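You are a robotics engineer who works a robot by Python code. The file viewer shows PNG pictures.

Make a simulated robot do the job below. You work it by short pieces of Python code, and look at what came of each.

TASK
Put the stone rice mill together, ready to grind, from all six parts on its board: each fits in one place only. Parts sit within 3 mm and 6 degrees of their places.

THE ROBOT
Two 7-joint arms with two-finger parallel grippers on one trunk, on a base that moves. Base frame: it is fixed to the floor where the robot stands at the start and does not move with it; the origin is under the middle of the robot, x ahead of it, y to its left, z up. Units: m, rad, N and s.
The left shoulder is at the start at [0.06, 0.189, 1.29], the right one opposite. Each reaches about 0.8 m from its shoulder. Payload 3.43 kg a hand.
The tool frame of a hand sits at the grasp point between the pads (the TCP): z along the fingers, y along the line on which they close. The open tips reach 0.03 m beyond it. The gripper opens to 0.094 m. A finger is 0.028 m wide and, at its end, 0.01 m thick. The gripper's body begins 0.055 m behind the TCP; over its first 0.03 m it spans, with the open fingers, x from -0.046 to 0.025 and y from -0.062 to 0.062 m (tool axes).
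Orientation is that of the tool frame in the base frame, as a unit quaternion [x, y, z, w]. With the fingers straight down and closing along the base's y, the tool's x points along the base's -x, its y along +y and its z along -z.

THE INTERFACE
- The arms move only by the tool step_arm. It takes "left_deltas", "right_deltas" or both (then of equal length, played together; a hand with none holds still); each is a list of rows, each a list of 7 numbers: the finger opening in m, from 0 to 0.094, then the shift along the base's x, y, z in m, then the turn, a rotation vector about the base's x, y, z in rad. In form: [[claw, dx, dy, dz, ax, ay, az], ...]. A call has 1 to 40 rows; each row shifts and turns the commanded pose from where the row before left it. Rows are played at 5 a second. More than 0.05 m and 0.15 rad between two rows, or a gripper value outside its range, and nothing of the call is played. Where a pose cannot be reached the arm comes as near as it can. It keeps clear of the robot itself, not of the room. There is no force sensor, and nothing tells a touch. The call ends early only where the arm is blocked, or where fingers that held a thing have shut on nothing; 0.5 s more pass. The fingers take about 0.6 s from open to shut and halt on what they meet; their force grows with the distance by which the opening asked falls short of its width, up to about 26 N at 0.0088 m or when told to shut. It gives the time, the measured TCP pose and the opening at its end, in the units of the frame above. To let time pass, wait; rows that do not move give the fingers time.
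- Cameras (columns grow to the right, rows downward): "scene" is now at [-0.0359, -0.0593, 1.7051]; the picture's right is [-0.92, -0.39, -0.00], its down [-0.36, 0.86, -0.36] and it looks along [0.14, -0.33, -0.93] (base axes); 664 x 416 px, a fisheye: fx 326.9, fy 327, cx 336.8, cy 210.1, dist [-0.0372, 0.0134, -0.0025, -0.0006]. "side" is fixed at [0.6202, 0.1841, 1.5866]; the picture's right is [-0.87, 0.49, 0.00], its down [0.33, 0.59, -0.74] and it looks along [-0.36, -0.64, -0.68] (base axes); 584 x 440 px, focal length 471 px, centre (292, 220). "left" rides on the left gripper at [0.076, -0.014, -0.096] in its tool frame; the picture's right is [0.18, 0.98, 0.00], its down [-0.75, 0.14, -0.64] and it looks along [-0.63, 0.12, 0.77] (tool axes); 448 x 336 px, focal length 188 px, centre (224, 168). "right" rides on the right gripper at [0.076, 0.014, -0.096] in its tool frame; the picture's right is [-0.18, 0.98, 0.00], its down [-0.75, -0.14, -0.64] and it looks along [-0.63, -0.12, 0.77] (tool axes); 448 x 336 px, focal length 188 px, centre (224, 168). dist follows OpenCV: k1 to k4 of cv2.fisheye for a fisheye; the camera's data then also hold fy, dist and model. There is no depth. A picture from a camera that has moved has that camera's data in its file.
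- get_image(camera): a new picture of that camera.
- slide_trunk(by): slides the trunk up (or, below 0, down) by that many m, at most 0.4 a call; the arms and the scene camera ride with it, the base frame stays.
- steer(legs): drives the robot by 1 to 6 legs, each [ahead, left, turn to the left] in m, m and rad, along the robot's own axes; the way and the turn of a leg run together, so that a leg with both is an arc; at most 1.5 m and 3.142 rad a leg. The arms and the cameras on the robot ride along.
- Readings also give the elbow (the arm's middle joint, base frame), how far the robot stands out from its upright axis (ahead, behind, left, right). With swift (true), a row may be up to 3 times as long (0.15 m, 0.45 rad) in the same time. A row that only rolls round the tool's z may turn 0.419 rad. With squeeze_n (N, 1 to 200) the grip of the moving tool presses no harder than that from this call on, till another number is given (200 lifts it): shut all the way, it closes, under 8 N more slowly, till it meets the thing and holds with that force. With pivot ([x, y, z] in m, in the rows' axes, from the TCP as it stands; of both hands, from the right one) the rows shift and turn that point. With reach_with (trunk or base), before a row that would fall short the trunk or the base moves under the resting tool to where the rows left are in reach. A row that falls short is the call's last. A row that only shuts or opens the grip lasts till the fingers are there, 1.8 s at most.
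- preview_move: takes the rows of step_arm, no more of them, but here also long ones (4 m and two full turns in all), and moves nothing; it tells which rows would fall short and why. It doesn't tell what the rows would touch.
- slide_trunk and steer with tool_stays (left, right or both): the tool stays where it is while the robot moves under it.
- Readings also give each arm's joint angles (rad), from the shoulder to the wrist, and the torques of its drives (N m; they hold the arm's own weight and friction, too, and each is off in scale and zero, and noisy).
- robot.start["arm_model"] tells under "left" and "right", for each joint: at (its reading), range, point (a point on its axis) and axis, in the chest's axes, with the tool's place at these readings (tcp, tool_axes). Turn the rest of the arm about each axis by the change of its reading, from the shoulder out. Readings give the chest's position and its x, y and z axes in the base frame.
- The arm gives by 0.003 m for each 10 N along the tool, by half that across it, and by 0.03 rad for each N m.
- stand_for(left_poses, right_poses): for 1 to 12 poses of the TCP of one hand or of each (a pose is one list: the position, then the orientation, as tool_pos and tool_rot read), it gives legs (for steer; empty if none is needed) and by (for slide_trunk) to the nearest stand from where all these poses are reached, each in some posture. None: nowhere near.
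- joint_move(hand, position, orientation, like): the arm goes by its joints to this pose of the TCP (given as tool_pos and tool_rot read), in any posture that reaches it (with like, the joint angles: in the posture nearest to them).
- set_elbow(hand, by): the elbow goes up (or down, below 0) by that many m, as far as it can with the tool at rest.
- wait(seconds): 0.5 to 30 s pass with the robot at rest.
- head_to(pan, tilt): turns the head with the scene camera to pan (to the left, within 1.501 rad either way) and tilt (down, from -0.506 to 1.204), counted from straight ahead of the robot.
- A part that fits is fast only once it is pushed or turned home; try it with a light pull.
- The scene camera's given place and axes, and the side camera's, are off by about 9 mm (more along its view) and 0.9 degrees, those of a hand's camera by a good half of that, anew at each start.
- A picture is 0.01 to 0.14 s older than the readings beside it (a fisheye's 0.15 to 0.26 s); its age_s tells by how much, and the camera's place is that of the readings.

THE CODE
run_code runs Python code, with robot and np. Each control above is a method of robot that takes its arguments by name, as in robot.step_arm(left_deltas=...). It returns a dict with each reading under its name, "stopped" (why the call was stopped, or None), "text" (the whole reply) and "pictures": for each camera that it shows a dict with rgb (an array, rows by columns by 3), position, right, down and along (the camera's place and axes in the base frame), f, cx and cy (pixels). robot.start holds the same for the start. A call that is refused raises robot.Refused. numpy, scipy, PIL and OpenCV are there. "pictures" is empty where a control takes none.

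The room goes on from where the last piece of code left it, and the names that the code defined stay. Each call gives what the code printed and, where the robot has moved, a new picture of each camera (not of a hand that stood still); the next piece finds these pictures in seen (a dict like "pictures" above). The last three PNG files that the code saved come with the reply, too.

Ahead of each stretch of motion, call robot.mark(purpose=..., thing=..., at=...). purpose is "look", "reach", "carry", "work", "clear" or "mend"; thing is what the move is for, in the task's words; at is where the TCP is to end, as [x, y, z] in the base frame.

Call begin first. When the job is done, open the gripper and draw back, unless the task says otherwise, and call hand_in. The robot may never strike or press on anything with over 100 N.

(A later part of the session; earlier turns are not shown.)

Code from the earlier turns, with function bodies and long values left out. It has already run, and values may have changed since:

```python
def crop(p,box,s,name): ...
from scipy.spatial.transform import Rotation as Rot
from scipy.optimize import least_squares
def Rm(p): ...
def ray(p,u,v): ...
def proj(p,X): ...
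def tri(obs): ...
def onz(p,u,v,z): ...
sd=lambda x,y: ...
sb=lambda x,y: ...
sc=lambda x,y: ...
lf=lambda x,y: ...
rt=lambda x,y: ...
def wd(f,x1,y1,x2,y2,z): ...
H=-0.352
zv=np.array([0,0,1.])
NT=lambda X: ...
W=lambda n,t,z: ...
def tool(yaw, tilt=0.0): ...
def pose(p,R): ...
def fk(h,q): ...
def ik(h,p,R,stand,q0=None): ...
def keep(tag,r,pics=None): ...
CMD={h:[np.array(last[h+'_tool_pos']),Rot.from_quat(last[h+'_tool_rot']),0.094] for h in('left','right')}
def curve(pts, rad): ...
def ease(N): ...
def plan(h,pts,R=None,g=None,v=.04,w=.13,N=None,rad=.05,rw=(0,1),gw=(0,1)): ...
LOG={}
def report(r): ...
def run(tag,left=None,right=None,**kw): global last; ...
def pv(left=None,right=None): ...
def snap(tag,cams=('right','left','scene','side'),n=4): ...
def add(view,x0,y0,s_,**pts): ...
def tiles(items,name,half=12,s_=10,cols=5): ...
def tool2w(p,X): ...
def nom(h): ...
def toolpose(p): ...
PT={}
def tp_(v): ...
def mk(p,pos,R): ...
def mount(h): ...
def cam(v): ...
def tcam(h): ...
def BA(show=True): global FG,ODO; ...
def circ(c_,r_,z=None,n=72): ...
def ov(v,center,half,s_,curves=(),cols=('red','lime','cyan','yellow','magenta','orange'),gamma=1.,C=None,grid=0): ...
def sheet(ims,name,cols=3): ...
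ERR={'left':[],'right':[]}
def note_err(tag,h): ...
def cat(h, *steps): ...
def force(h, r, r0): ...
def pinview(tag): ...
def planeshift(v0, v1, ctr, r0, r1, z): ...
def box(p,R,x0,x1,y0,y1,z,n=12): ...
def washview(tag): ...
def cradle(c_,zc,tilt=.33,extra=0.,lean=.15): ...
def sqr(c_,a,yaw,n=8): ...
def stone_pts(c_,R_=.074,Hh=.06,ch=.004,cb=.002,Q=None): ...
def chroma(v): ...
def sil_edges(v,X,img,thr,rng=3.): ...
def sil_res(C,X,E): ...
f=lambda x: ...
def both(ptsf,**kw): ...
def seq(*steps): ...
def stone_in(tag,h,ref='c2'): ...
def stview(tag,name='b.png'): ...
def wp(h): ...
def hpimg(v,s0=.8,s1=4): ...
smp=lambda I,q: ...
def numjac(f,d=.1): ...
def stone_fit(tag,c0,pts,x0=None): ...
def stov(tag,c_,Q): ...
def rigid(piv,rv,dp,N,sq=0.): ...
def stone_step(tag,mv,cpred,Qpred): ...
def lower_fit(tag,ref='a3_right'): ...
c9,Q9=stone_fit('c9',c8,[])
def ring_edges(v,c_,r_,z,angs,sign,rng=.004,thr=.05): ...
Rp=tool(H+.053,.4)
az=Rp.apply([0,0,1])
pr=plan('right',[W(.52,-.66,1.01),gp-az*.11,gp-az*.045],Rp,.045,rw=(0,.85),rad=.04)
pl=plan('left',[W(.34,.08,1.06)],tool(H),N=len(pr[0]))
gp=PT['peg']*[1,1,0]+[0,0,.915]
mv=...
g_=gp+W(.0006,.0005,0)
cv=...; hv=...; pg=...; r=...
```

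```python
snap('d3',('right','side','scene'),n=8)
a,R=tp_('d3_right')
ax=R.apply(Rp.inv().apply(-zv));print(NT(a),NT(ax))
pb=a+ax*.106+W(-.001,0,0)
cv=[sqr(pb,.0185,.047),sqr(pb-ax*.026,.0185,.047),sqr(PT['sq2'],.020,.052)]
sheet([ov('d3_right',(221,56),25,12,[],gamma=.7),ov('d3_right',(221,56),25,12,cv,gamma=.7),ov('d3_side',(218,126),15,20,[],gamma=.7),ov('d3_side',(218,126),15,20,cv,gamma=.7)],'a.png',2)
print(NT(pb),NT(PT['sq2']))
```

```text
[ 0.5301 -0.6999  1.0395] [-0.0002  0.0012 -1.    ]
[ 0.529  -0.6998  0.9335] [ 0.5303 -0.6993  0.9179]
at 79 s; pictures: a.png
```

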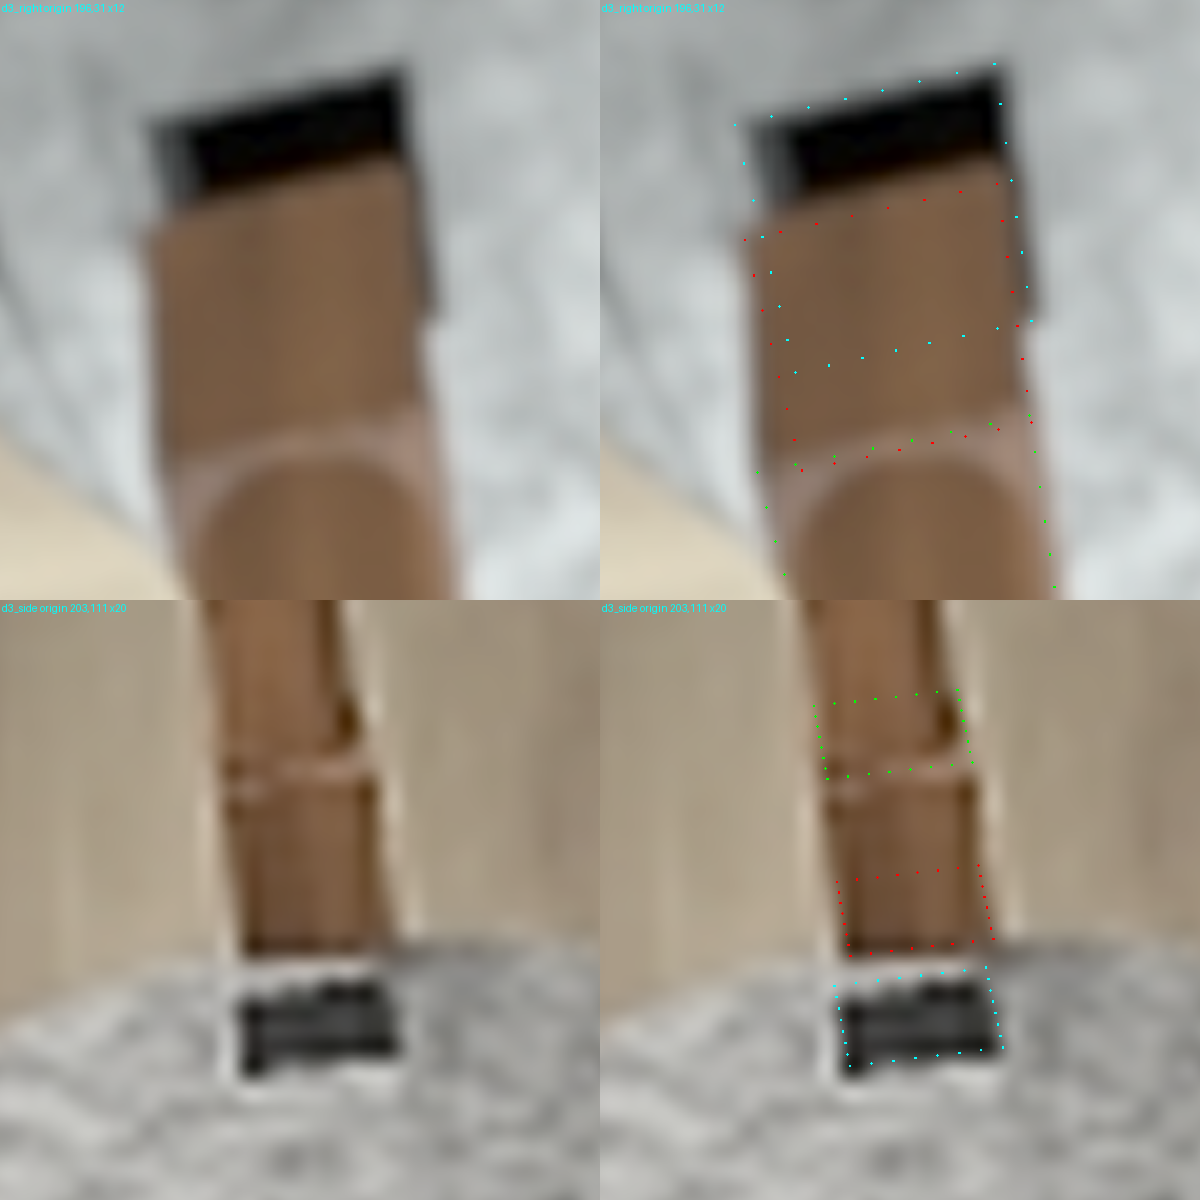

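```python
p=CMD['right'][0]
r=run('d4',right=plan('right',[p+W(.0013,.0012,-.005),p+W(.0013,.0012,-.0105)],v=.005));snap('d4',('right','side'),n=8);note_err('d4','right');print(force('right',r,LOG['d3']))
def pegview(tag,dn=-.001):
    a,R=tp_(tag+'_right');ax=R.apply(Rp.inv().apply(-zv));pb=a+ax*.108+W(dn,0,0)
    cv=[sqr(pb,.0188,.047),sqr(pb-ax*.027,.0188,.047),sqr(PT['sq2'],.020,.052)];print('bottom',NT(pb),NT(ax))
    sheet([ov(tag+'_right',(221,60),25,12,[],gamma=.7),ov(tag+'_right',(221,60),25,12,cv,gamma=.7),ov(tag+'_side',(218,126),15,20,[],gamma=.7),ov(tag+'_side',(218,126),15,20,cv,gamma=.7)],'a.png',2)
pegview('d4')
def tipshift(v0,v1,Xt,ctr,z,r1=.069,maskw=24):
    # motion of a point fixed in the tool (Xt) relative to the stone top, from its texture
    C0,C1=cam(v0),cam(v1)
    g=np.mgrid[-r1:r1:.001,-r1:r1:.001].reshape(2,-1).T;g=g[np.hypot(*g.T)<r1];X=np.c_[g+ctr[:2],np.full(len(g),z)];ok=np.ones(len(X),bool)
    for C in(C0,C1):
        q=proj(C,X);ok&=(q[:,1]>3)&(q[:,1]<108)&~((abs(q[:,0]-223)<maskw)&(q[:,1]>34))
    X=X[ok];I0,I1=hpimg(v0),hpimg(v1);a0=smp(I0,proj(C0,X));a,R=tp_(v1);t1=a+R.apply(Xt);R1=Rot.from_matrix(Rm(C1))
    def f(x):
        Q=Rot.from_rotvec(x[3:]*1e-3);return np.r_[smp(I1,proj(mk(C1,t1+x[:3]*1e-3+Q.apply(C1['position']-t1),Q*R1),X))-a0,x*.01]
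    s_=least_squares(f,np.full(6,1e-2),loss='soft_l1',f_scale=.02,jac=numjac(f));a,R=tp_(v0)
    return np.round(NT(t1+s_.x[:3]*1e-3-a-R.apply(Xt))*1e3,2),np.round(s_.x[3:],1),round(np.std(s_.fun)/np.std(a0),2)
XT=Rp.inv().apply(-zv*.108)
print(tipshift('d3_right','d4_right',XT,c9,.9177))
```

```text
t 79.7 stopped None chest [ 0.0442 -0.3393  1.291 ]
left ntz [0.3433 0.0778 1.0588] err mm [ 3.3 -2.2 -1.2] rot err [ 0.0043 -0.0013 -0.0039] gap 0.0938 
   q [0.759, 0.354, 0.579, 1.85, -0.003, 0.354, -0.763] tau [-0.33, -14.72, -11.49, -2.11, -0.02, 0.01, -0.06]
right ntz [ 0.5335 -0.6985  1.0302] err mm [ 2.9 -1.4  0.8] rot err [ 0.0041  0.0017 -0.0053] gap 0.0171 
   q [0.468, 0.777, 0.216, 1.791, 1.557, 0.194, -2.032] tau [-0.25, -13.76, -7.17, -3.63, 0.18, 0.34, -0.07]
right pose-cmd (mm, mrad) [ 3.1 -0.6  0.2  3.5  0.9 -5.8]
[-1.   0.4  0.6]
bottom [ 0.5326 -0.6974  0.9216] [-0.0009  0.0035 -1.    ]
(array([  2.17,   2.28, -10.11]), array([-0.8,  0.4, -1.8]), np.float64(0.1))
at 80 s; pictures: scene, right, side, a.png
```

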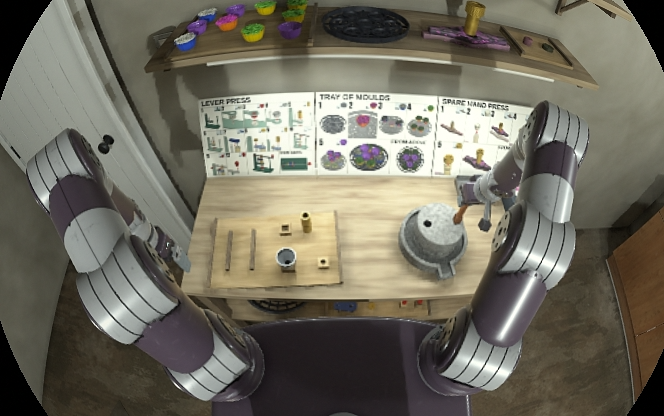

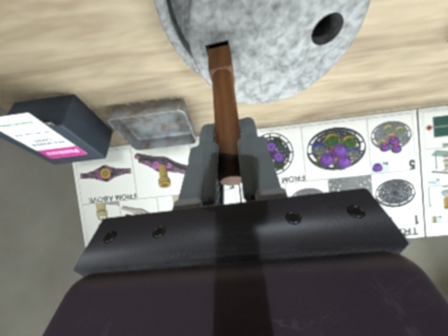

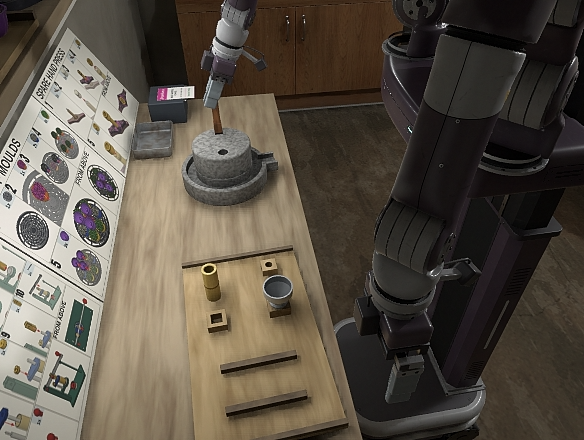

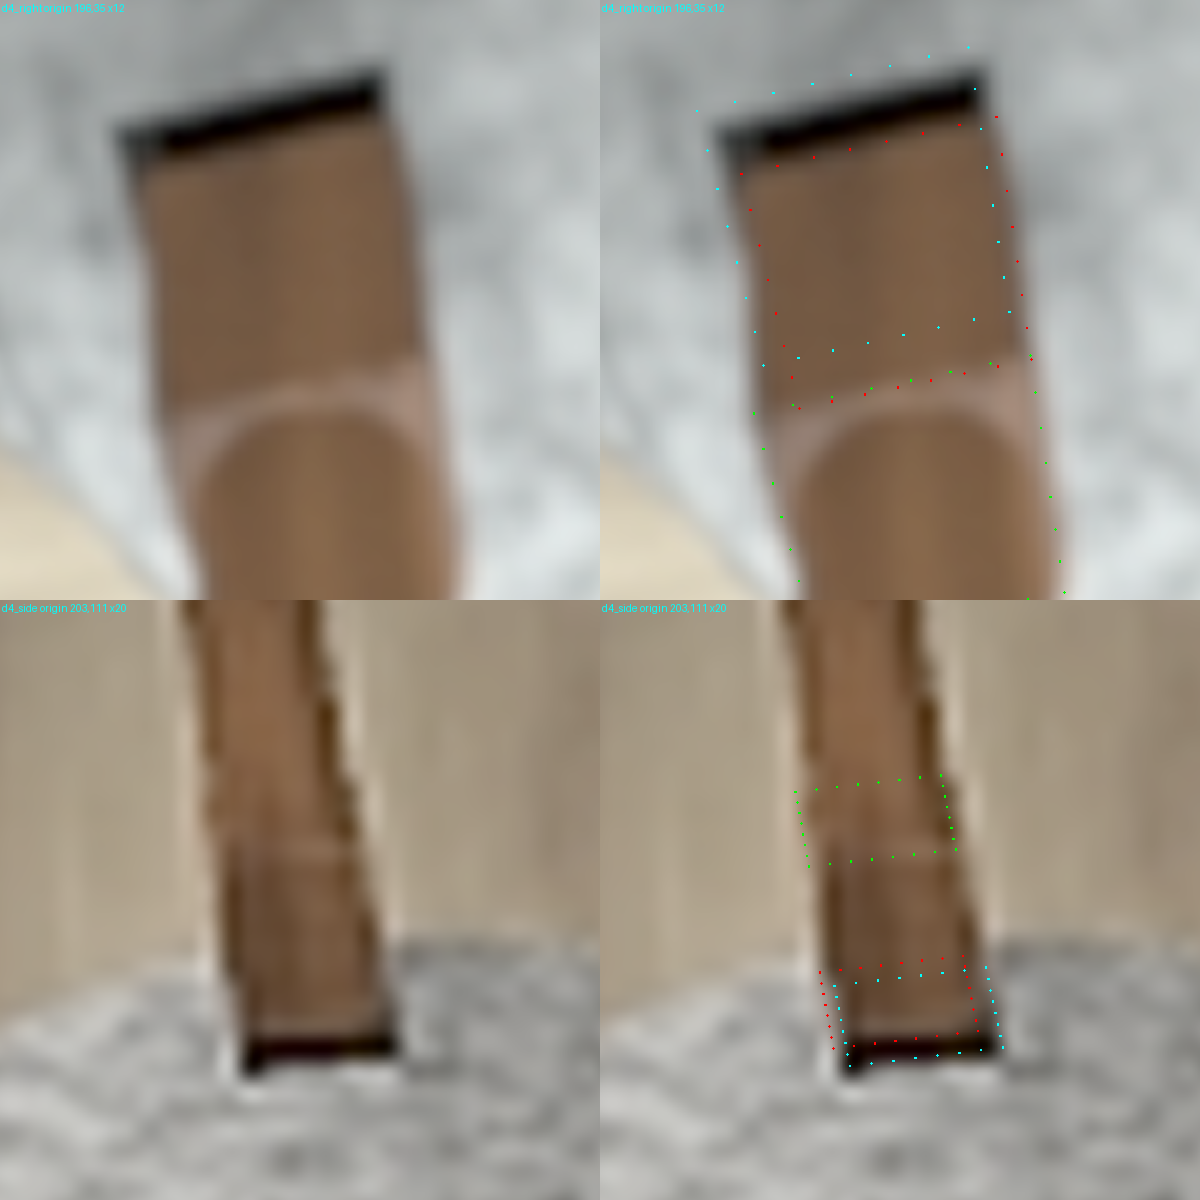

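```python
p=CMD['right'][0]
r=run('d5',right=plan('right',[p+W(-.0007,-.0008,-.002),p+W(-.0007,-.0008,-.0095)],v=.004));snap('d5',('right','side'));note_err('d5','right');print(force('right',r,LOG['d3']));pegview('d5')
print(tipshift('d3_right','d5_right',XT,c9,.9177))
```

```text
t 80.8 stopped None chest [ 0.0442 -0.3393  1.291 ]
left ntz [0.3433 0.0778 1.0588] err mm [ 3.3 -2.2 -1.2] rot err [ 0.0043 -0.0013 -0.0039] gap 0.0938 
   q [0.759, 0.354, 0.579, 1.85, -0.003, 0.354, -0.763] tau [-0.08, -14.19, -11.38, -2.37, -0.01, 0.01, -0.11]
right ntz [ 0.533  -0.6989  1.0195] err mm [ 3.1 -1.  -0.4] rot err [ 0.0021  0.0013 -0.0057] gap 0.0171 
   q [0.471, 0.77, 0.281, 1.747, 1.618, 0.195, -2.096] tau [0.1, -13.74, -7.62, -3.37, 0.09, 0.45, -0.01]
right pose-cmd (mm, mrad) [ 3.1 -1.2  0.   2.4  1.2 -6.6]
[ 0.3 -0.3 -1.1]
bottom [ 0.5318 -0.6989  0.9119] [-0.0012  0.0024 -1.    ]
(array([  0.95,   1.73, -19.37]), array([ 1.9,  1.2, -0.3]), np.float64(0.15))
at 81 s; pictures: scene, right, side, a.png
```

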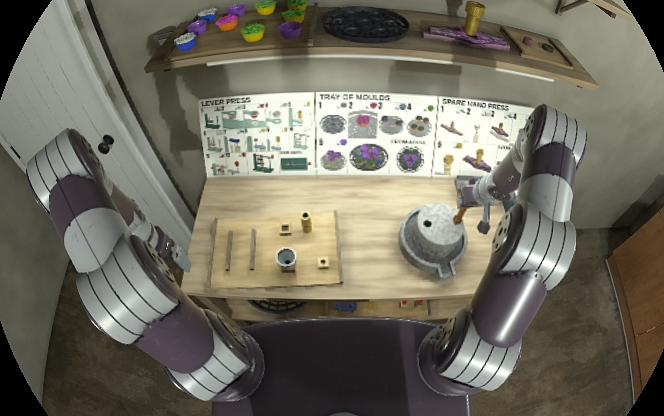

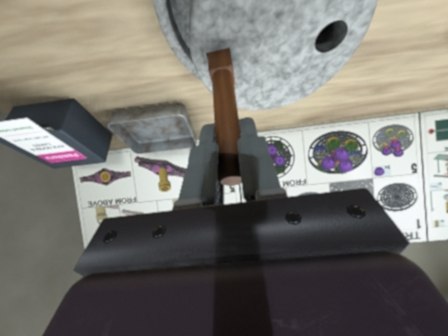

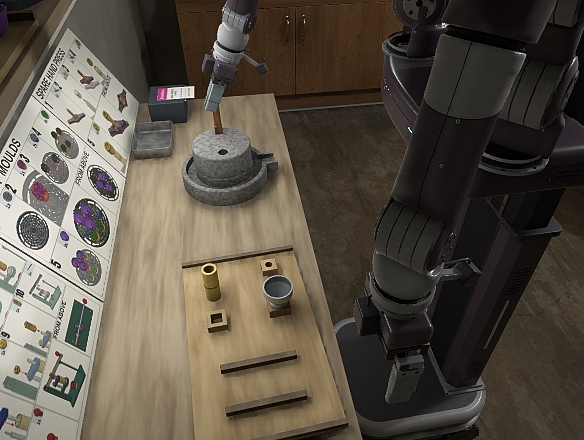

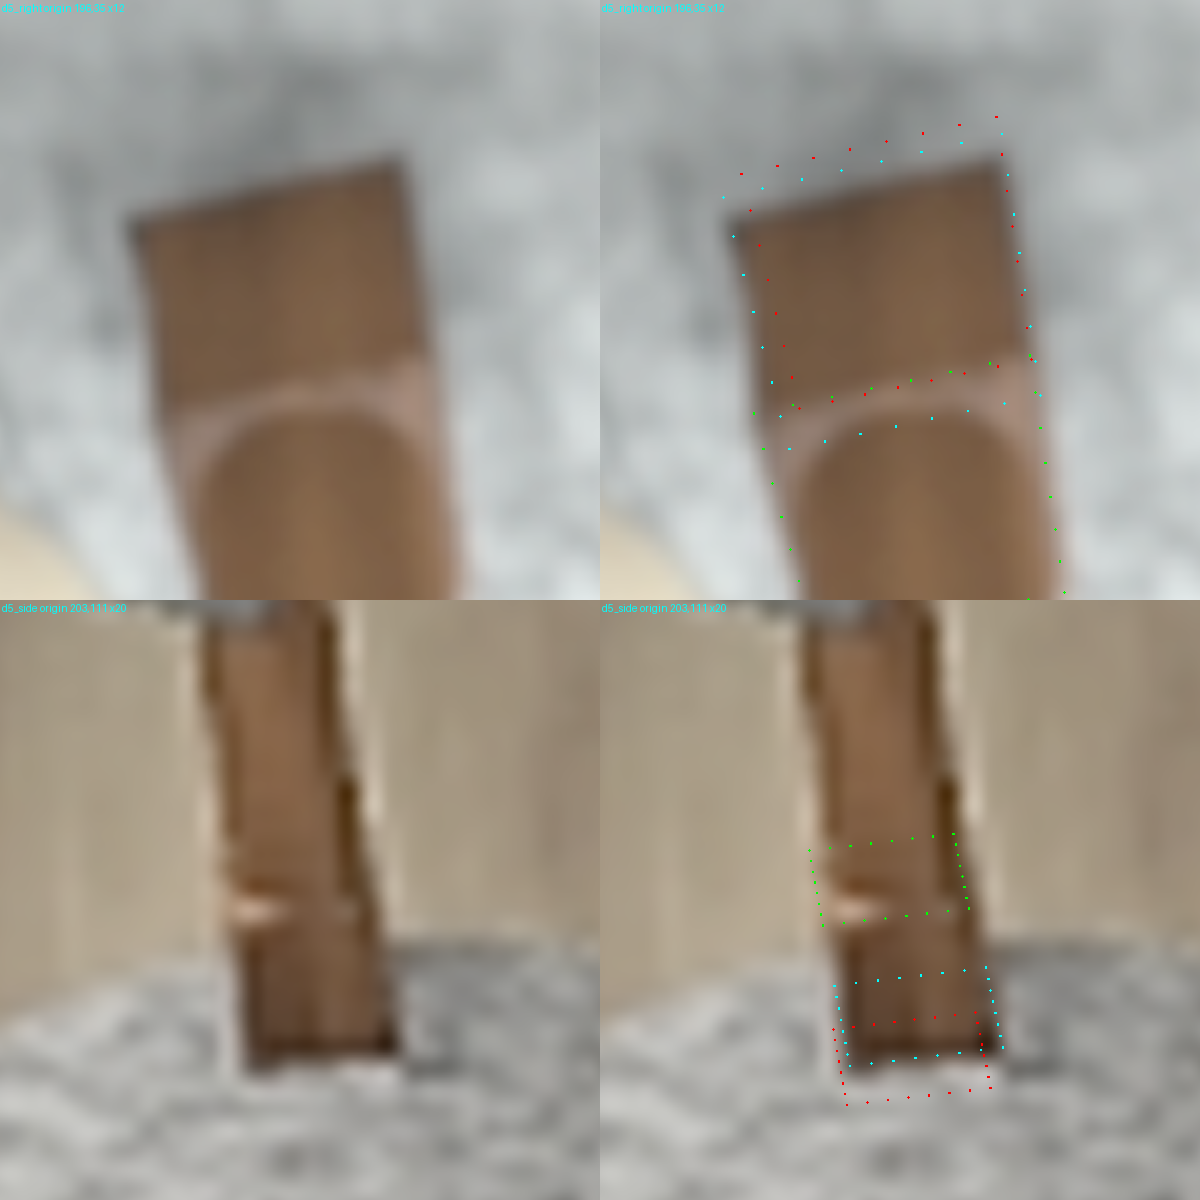

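```python
p=CMD['right'][0]
robot.mark(purpose='work',thing='handle peg',at=list(map(float,p+[0,0,-.02])))
r=run('d6',right=plan('right',[p+W(0,0,-.027)],v=.007));snap('d6',('right','side'));note_err('d6','right');print(force('right',r,LOG['d5']))
def pegview2(tag):
    a,R=tp_(tag+'_right');ax=R.apply(Rp.inv().apply(-zv));pb=a+ax*.108+W(-.001,0,0)
    cv=[circ(pb-ax*.1215,.0068,n=24),sqr(pb-ax*.027,.0188,.047),sqr(PT['sq2'],.020,.052)];print('bottom',NT(pb),NT(ax))
    sheet([ov(tag+'_right',(222,75),25,8,cv,gamma=.7),ov(tag+'_right',(230,175),25,8,cv,gamma=.7),ov(tag+'_side',(218,126),20,10,cv,gamma=.7)],'a.png')
pegview2('d6');print(tipshift('d5_right','d6_right',XT,c9,.9177))
```

```text
t 82.2 stopped None chest [ 0.0437 -0.3384  1.2913]
left ntz [0.343  0.0791 1.0589] err mm [ 3.  -0.9 -1.1] rot err [ 0.0043 -0.0013 -0.002 ] gap 0.0938 
   q [0.759, 0.356, 0.579, 1.848, -0.003, 0.354, -0.763] tau [-1.11, -13.51, -11.75, -2.59, -0.04, 0.1, -0.02]
right ntz [ 0.5328 -0.6999  0.9974] err mm [ 2.9 -2.   4.5] rot err [ 0.0006 -0.001  -0.006 ] gap 0.0171 
   q [0.471, 0.777, 0.41, 1.63, 1.721, 0.197, -2.204] tau [-0.69, -9.17, -4.49, -1.83, 0.07, 0.1, -0.09]
right pose-cmd (mm, mrad) [ 2.7 -1.2  4.2  1.3 -2.1 -6.5]
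[-1.9  0.  11.2]
bottom [ 0.5318 -0.699   0.889 ] [ 0.0021  0.0013 -1.    ]
(array([  0.64,  -0.38, -22.68]), array([-11.9,   4.1,  -1.9]), np.float64(0.2))
at 82 s; pictures: scene, right, side, a.png
```

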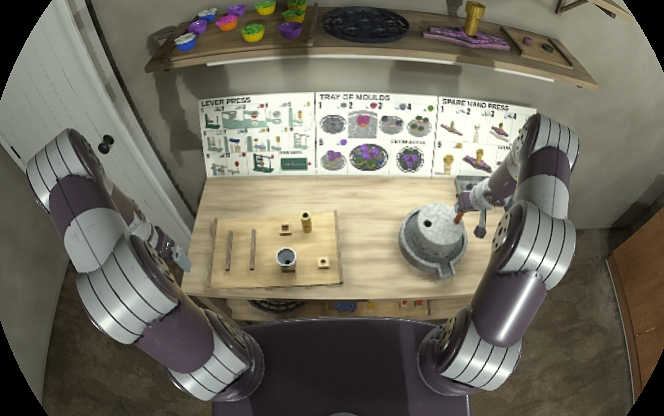

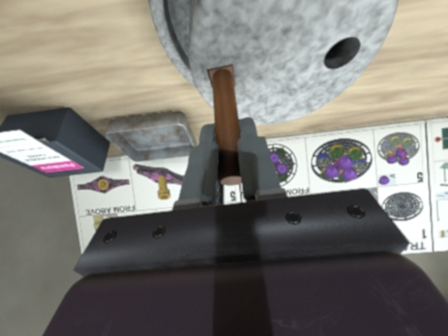

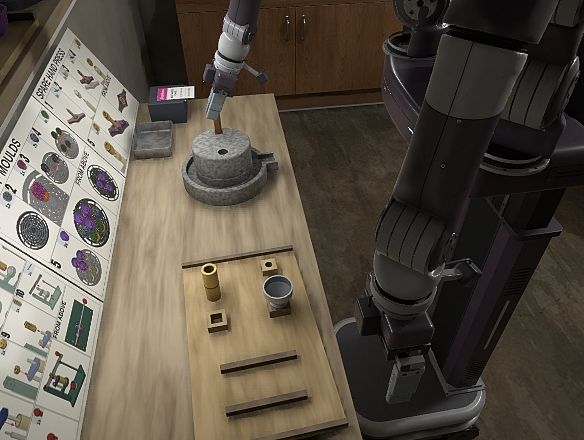

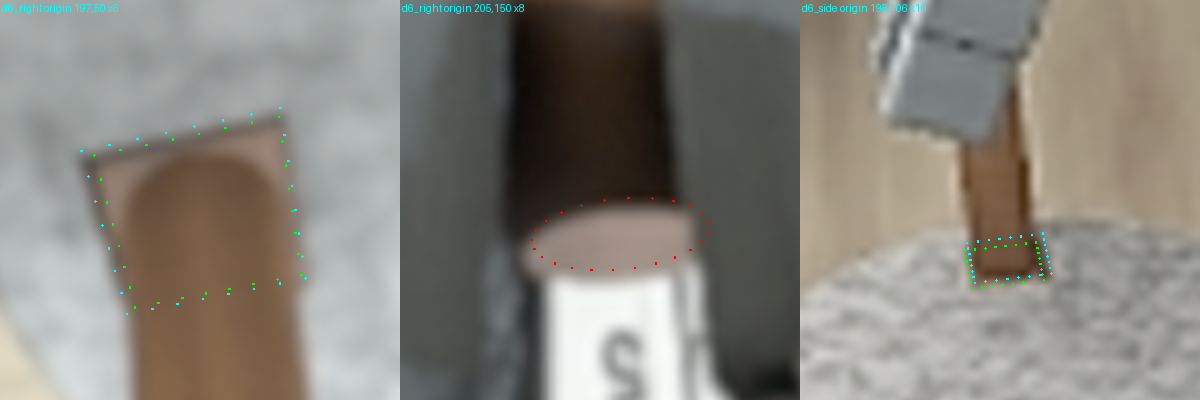

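```python
p=CMD['right'][0]
r=run('d7',right=cat('right',dict(pts=[p+W(0,0,-.004)],v=.004),dict(pts=[p+W(0,0,.0063)],v=.006)));snap('d7',('right','side'));note_err('d7','right');print(force('right',r,LOG['d5']))
pegview2('d7');print(tipshift('d6_right','d7_right',XT,c9,.9177))
```

```text
t 83.5 stopped None chest [ 0.0458 -0.3396  1.2889]
left ntz [0.3435 0.0788 1.0583] err mm [ 3.5 -1.2 -1.7] rot err [ 0.0043 -0.0013 -0.0039] gap 0.0938 
   q [0.759, 0.353, 0.579, 1.85, -0.003, 0.354, -0.763] tau [0.57, -14.78, -11.4, -2.22, 0.1, -0.06, -0.09]
right ntz [ 0.5336 -0.6986  0.9992] err mm [ 3.7 -0.7  0. ] rot err [ 0.0021  0.0013 -0.0057] gap 0.0171 
   q [0.469, 0.771, 0.396, 1.646, 1.7, 0.197, -2.182] tau [0.15, -14.08, -7.37, -3.58, 0.17, 0.52, -0.09]
right pose-cmd (mm, mrad) [ 3.3 -0.2 -0.   1.6  1.2 -5.6]
[-0.7 -0.   0.2]
bottom [ 0.5321 -0.6979  0.8912] [-0.0012  0.0016 -1.    ]
(array([-0.12,  0.18,  1.71]), array([10.7, -2.9, -0.3]), np.float64(0.08))
at 83 s; pictures: scene, side, a.png
```

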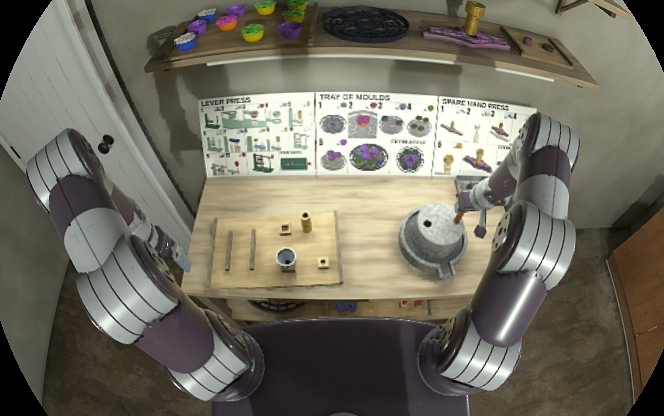

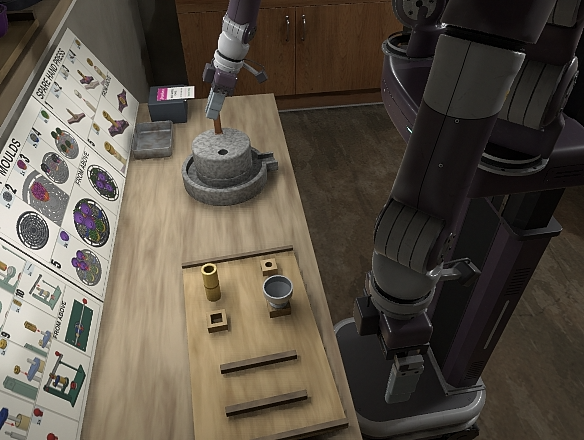

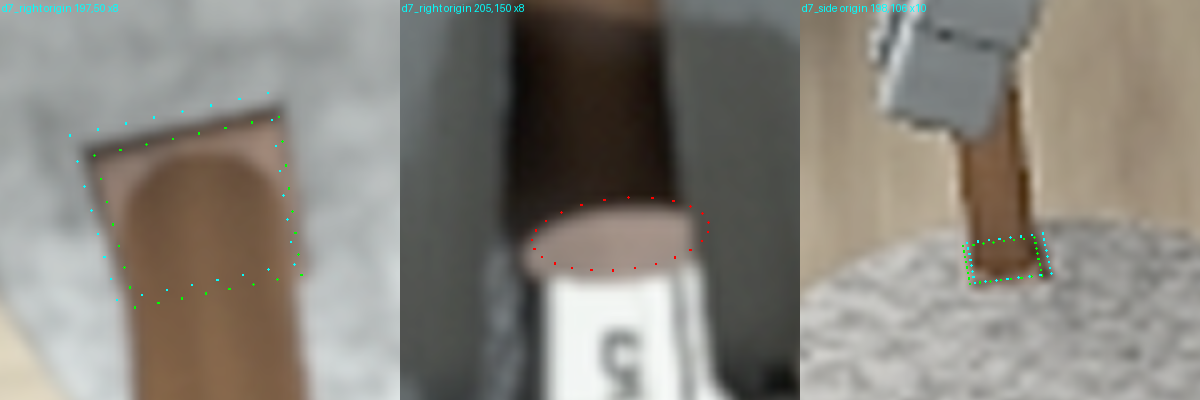

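```python
p=CMD['right'][0]+[0,0,-.002]
robot.mark(purpose='clear',thing='handle peg',at=list(map(float,p-az*.07)))
r=run('e0',right=cat('right',dict(pts=[p]),.056,dict(pts=[p-az*.072],v=.03)));snap('e0');note_err('e0','right')
gs=PT['slv']+[0,0,-.012]
robot.mark(purpose='reach',thing='handle sleeve',at=list(map(float,gs)))
mv=plan('right',[W(.505,-.60,1.065),gs-az*.12,gs-az*.05],rad=.05);pv(None,mv)
r=run('e1',right=mv);snap('e1');note_err('e1','right')
pt2=PT['sq2']+[0,0,.0945];cv=[circ(pt2,.0068,n=24),sqr(PT['sq2'],.020,.052),circ(PT['rnd2'],.012,n=30)]
sl=PT['slv'];c2=[circ(sl,.015,n=40),circ(sl,.0097,n=40),circ(sl,.015,.8075,n=40)]
sheet([ov('e0_right',pt2-[0,0,.04],60,5,cv,gamma=.7),ov('e0_side',pt2-[0,0,.04],30,10,cv,gamma=.7),ov('e1_right',sl-[0,0,.035],60,5,c2),ov('e1_side',sl-[0,0,.035],30,10,c2)],'a.png',2)
```

```text
t 85.2 stopped None chest [ 0.0456 -0.3396  1.2891]
left ntz [0.3437 0.0788 1.0581] err mm [ 3.7 -1.2 -1.9] rot err [ 0.0043 -0.0013 -0.0039] gap 0.0938 
   q [0.759, 0.354, 0.579, 1.848, -0.003, 0.354, -0.761] tau [-0.33, -14.37, -11.35, -2.21, 0.06, 0.03, -0.07]
right ntz [ 0.5043 -0.7013  1.0642] err mm [ 2.4 -1.9  0.7] rot err [ 0.0011 -0.0013 -0.0083] gap 0.0559 
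   q [0.51, 0.625, 0.248, 1.906, 1.485, 0.208, -1.998] tau [0.21, -11.8, -7.2, -3.15, 0.12, 0.44, -0.04]
right pose-cmd (mm, mrad) [ 2.  -1.1  0.7  1.1  0.  -7.7]
every row is in reach
t 89.2 stopped None chest [ 0.045  -0.3368  1.2869]
left ntz [0.3428 0.0806 1.0589] err mm [ 2.8  0.6 -1.1] rot err [ 0.0043 -0.0013 -0.0039] gap 0.0938 
   q [0.757, 0.38, 0.511, 1.897, -0.003, 0.347, -0.761] tau [-0.13, -14.9, -10.84, -1.78, 0.06, -0.03, -0.13]
right ntz [ 0.5608 -0.2495  0.9262] err mm [ 2.3 -2.1  1.4] rot err [ 0.0021  0.0033 -0.0077] gap 0.0559 
   q [-0.625, 0.942, 0.829, 0.742, 2.491, -0.356, -1.976] tau [0.04, -15.57, -8.18, -4.26, -0.15, 0.41, -0.02]
right pose-cmd (mm, mrad) [ 2.2 -1.5  1.5  1.9  2.2 -7.1]
at 89 s; pictures: scene, right, side, a.png
```

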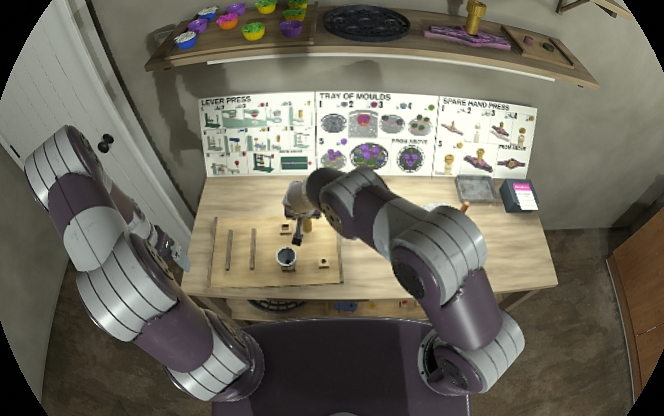

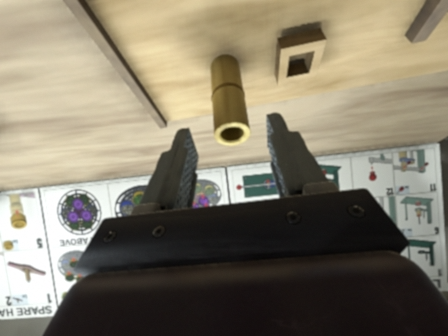

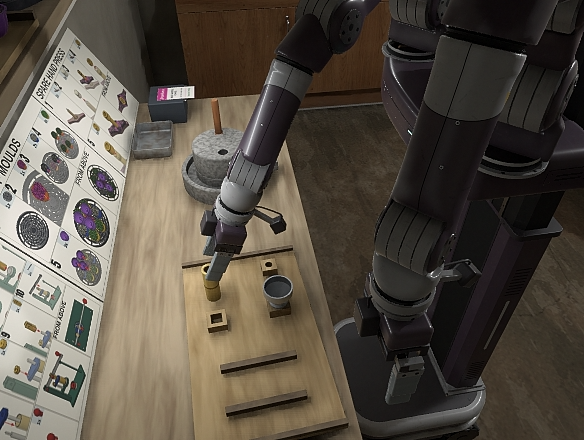

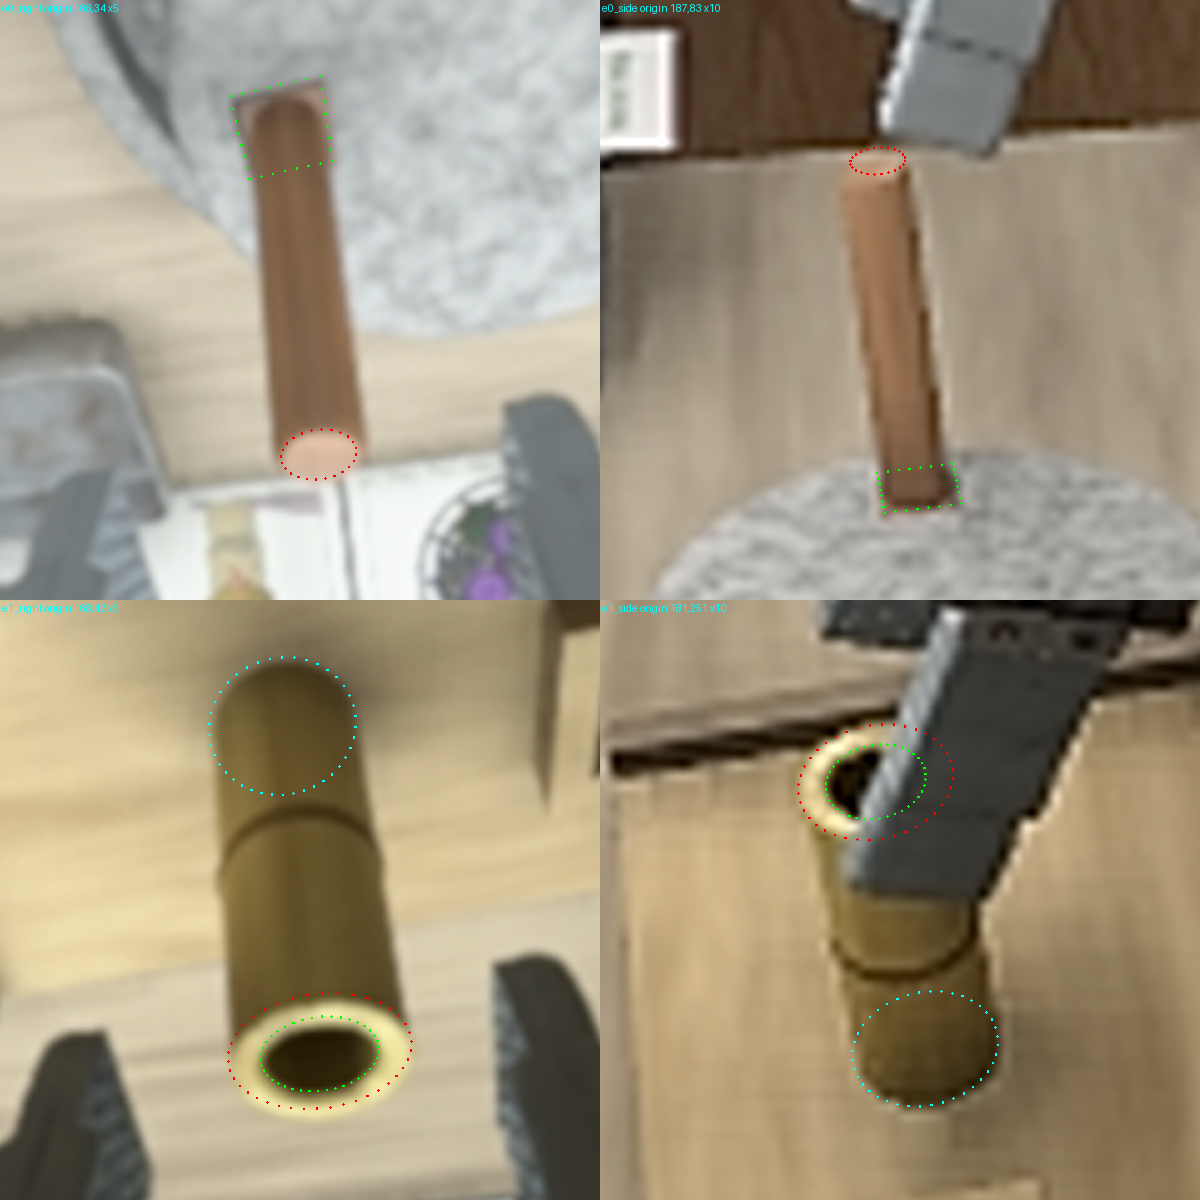

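```python
OR=W(.0021,-.0017,.0003)
g_=PT['slv']+[0,0,-.007]-OR
r=run('e2',right=cat('right',dict(pts=[g_],v=.02,g=.046),0.0));snap('e2',('right','side'));note_err('e2','right');print(force('right',r,LOG['e1']))
if .025<r['right_finger_gap']<.034:
    hv=pt2+[0,0,.0765+.012]-W(.0015,-.0014,0)
    robot.mark(purpose='carry',thing='handle sleeve',at=list(map(float,PT['sq2']+[0,0,.0765])))
    mv=plan('right',[g_+[0,0,.07],hv+W(0,.16,.02),hv+[0,0,.02],hv],v=.032,rad=.05);pv(None,mv)
    r=run('e3',right=mv);snap('e3',n=8);note_err('e3','right')
    def slview(tag,dn=0.,L=.0762):
        a,R=tp_(tag+'_right');ax=R.apply(Rp.inv().apply(-zv));pb=a+ax*L+W(dn,0,0);pt=pb-ax*.0832
        cv=[np.r_[circ(pt,.015,n=40),circ(pt,.0097,n=30)],circ(pb,.015,n=40),circ(pt2-[0,0,.002],.0085,n=30),circ(PT['sq2'],.0085,n=30),sqr(PT['sq2'],.020,.052)];print('bottom',NT(pb),NT(ax),'peg top',NT(pt2))
        sheet([ov(tag+'_right',pb-[0,0,.03],40,7.5,cv,gamma=.7),ov(tag+'_right',(228,160),40,7.5,cv,gamma=.7),ov(tag+'_side',pb,15,20,cv,gamma=.7),ov(tag+'_side',pb,40,7.5,cv,gamma=.7)],'a.png',2)
    slview('e3')
```

```text
t 90.9 stopped None chest [ 0.0451 -0.3368  1.2868]
left ntz [0.3428 0.0806 1.0589] err mm [ 2.8  0.6 -1.1] rot err [ 0.0043 -0.0013 -0.0039] gap 0.0938 
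   q [0.757, 0.379, 0.511, 1.897, -0.003, 0.347, -0.761] tau [-0.11, -14.93, -11.03, -2.6, 0.01, 0.03, 0.0]
right ntz [ 0.5801 -0.2473  0.8844] err mm [ 4.2 -2.6  1. ] rot err [-0.0017  0.0005 -0.0065] gap 0.0299 
   q [-0.606, 1.183, 0.672, 0.637, 2.525, -0.368, -2.032] tau [0.16, -15.81, -8.39, -4.35, -0.06, 0.33, -0.09]
right pose-cmd (mm, mrad) [ 3.7 -2.7  1.  -2.6  0.9 -7. ]
[ 1.2  0.2 -1.5]
every row is in reach
t 96.4 stopped None chest [ 0.0446 -0.3381  1.2906]
left ntz [0.3431 0.08   1.0589] err mm [ 3.1 -0.  -1.1] rot err [ 0.0043 -0.0013 -0.0039] gap 0.0938 
   q [0.759, 0.384, 0.532, 1.88, -0.003, 0.34, -0.763] tau [-0.33, -15.02, -10.74, -2.23, -0.02, 0.01, -0.03]
right ntz [ 0.5312 -0.7012  1.1019] err mm [ 2.4 -3.3  1. ] rot err [-0.0002  0.0008 -0.0042] gap 0.0299 
   q [0.475, 0.784, -0.182, 2.051, 0.979, 0.237, -1.452] tau [-0.23, -13.38, -6.78, -3.7, 0.13, 0.08, 0.0]
right pose-cmd (mm, mrad) [ 2.5 -2.8  1.5  1.  -0.6 -4.5]
bottom [ 0.5313 -0.7007  1.0262] [ 0.0006  0.001  -1.    ] peg top [ 0.5303 -0.6993  1.0124]
at 96 s; pictures: scene, right, side, a.png
```

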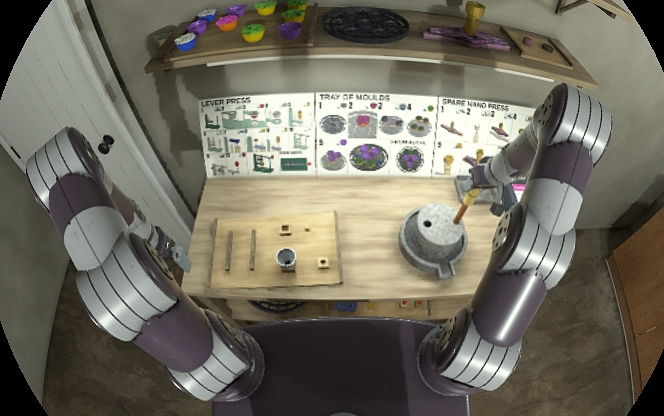

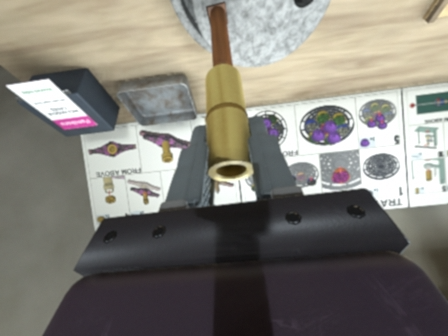

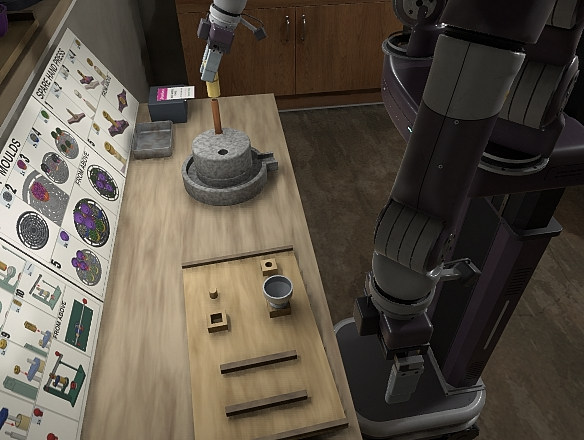

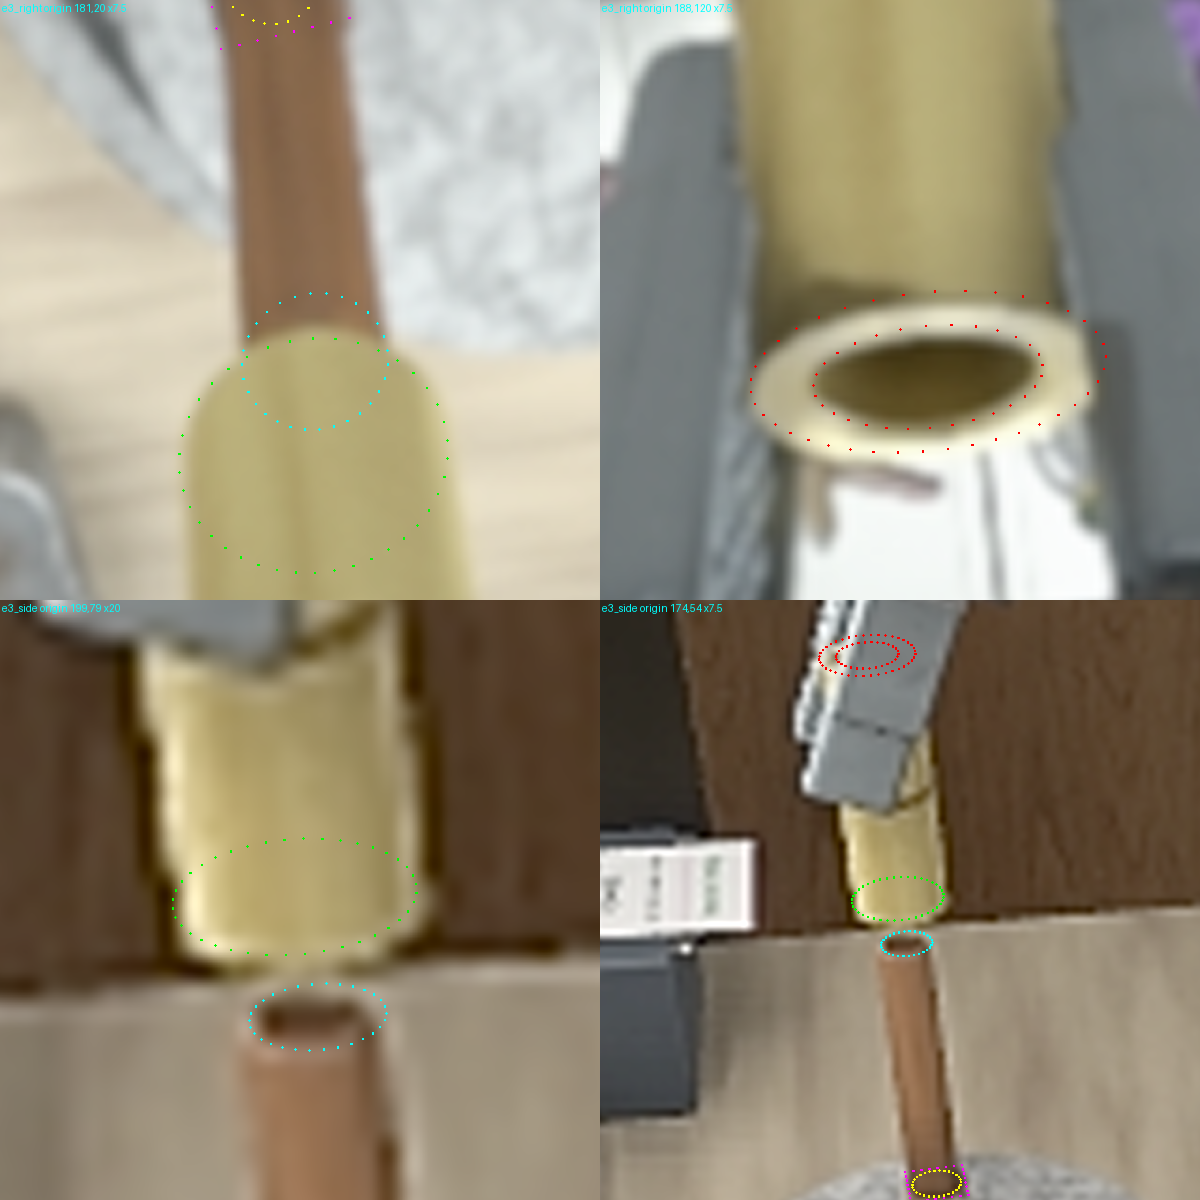

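```python
p=CMD['right'][0]
r=run('e4',right=plan('right',[p+W(.0004,.0009,-.007),p+W(.0004,.0009,-.023)],v=.008));snap('e4',('right','side'));note_err('e4','right');f_=force('right',r,LOG['e3']);print(f_);slview('e4',-.0009)
if abs(f_[2])<3.5 and ERR['right'][-1][2]<3:
    p=CMD['right'][0];zt=PT['sq2'][2]+.0765-.002
    r=run('e5',right=plan('right',[p*[1,1,0]+W(0,-.0006,zt)],v=.018));snap('e5',('right','side'));note_err('e5','right');print(force('right',r,LOG['d5']));slview('e5',-.0009)
```

```text
t 98.2 stopped None chest [ 0.0446 -0.3381  1.2906]
left ntz [0.3431 0.0798 1.0589] err mm [ 3.1 -0.2 -1.1] rot err [ 0.0043 -0.0013 -0.0039] gap 0.0938 
   q [0.759, 0.384, 0.532, 1.88, -0.003, 0.34, -0.763] tau [-0.14, -14.66, -11.21, -2.25, -0.02, -0.02, -0.04]
right ntz [ 0.5315 -0.6985  1.0777] err mm [ 2.3 -1.5 -0.2] rot err [-0.0002  0.0008 -0.0042] gap 0.0299 
   q [0.471, 0.824, -0.134, 2.025, 1.22, 0.208, -1.693] tau [-0.21, -13.56, -6.76, -3.49, 0.15, 0.23, -0.06]
right pose-cmd (mm, mrad) [ 2.8 -1.4  0.1 -0.2 -0.1 -5.1]
[ 0.6 -0.7 -0.8]
bottom [ 0.5311 -0.6985  1.0018] [ 0.0001 -0.0002 -1.    ] peg top [ 0.5303 -0.6993  1.0124]
t 100.0 stopped None chest [ 0.045  -0.3392  1.2904]
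left ntz [0.3428 0.0788 1.0587] err mm [ 2.8 -1.2 -1.3] rot err [ 0.0043 -0.0013 -0.0039] gap 0.0938 
   q [0.759, 0.384, 0.534, 1.88, -0.003, 0.34, -0.763] tau [-1.04, -14.19, -11.81, -2.53, -0.04, 0.09, 0.0]
right ntz [ 0.5307 -0.7009  0.9956] err mm [ 1.5 -3.3  3.2] rot err [-0.0027 -0.0061 -0.0051] gap 0.0294 
   q [0.473, 0.871, 0.236, 1.751, 1.932, 0.208, -2.423] tau [-1.03, -10.38, -5.35, -1.68, -0.08, 0.45, 0.04]
right pose-cmd (mm, mrad) [ 1.3 -2.5  3.1 -2.7 -6.4 -5.5]
[ 0.1 -2.7  6.1]
bottom [ 0.5301 -0.7003  0.9192] [ 0.0064 -0.0027 -1.    ] peg top [ 0.5303 -0.6993  1.0124]
at 100 s; pictures: scene, right, side, a.png
```

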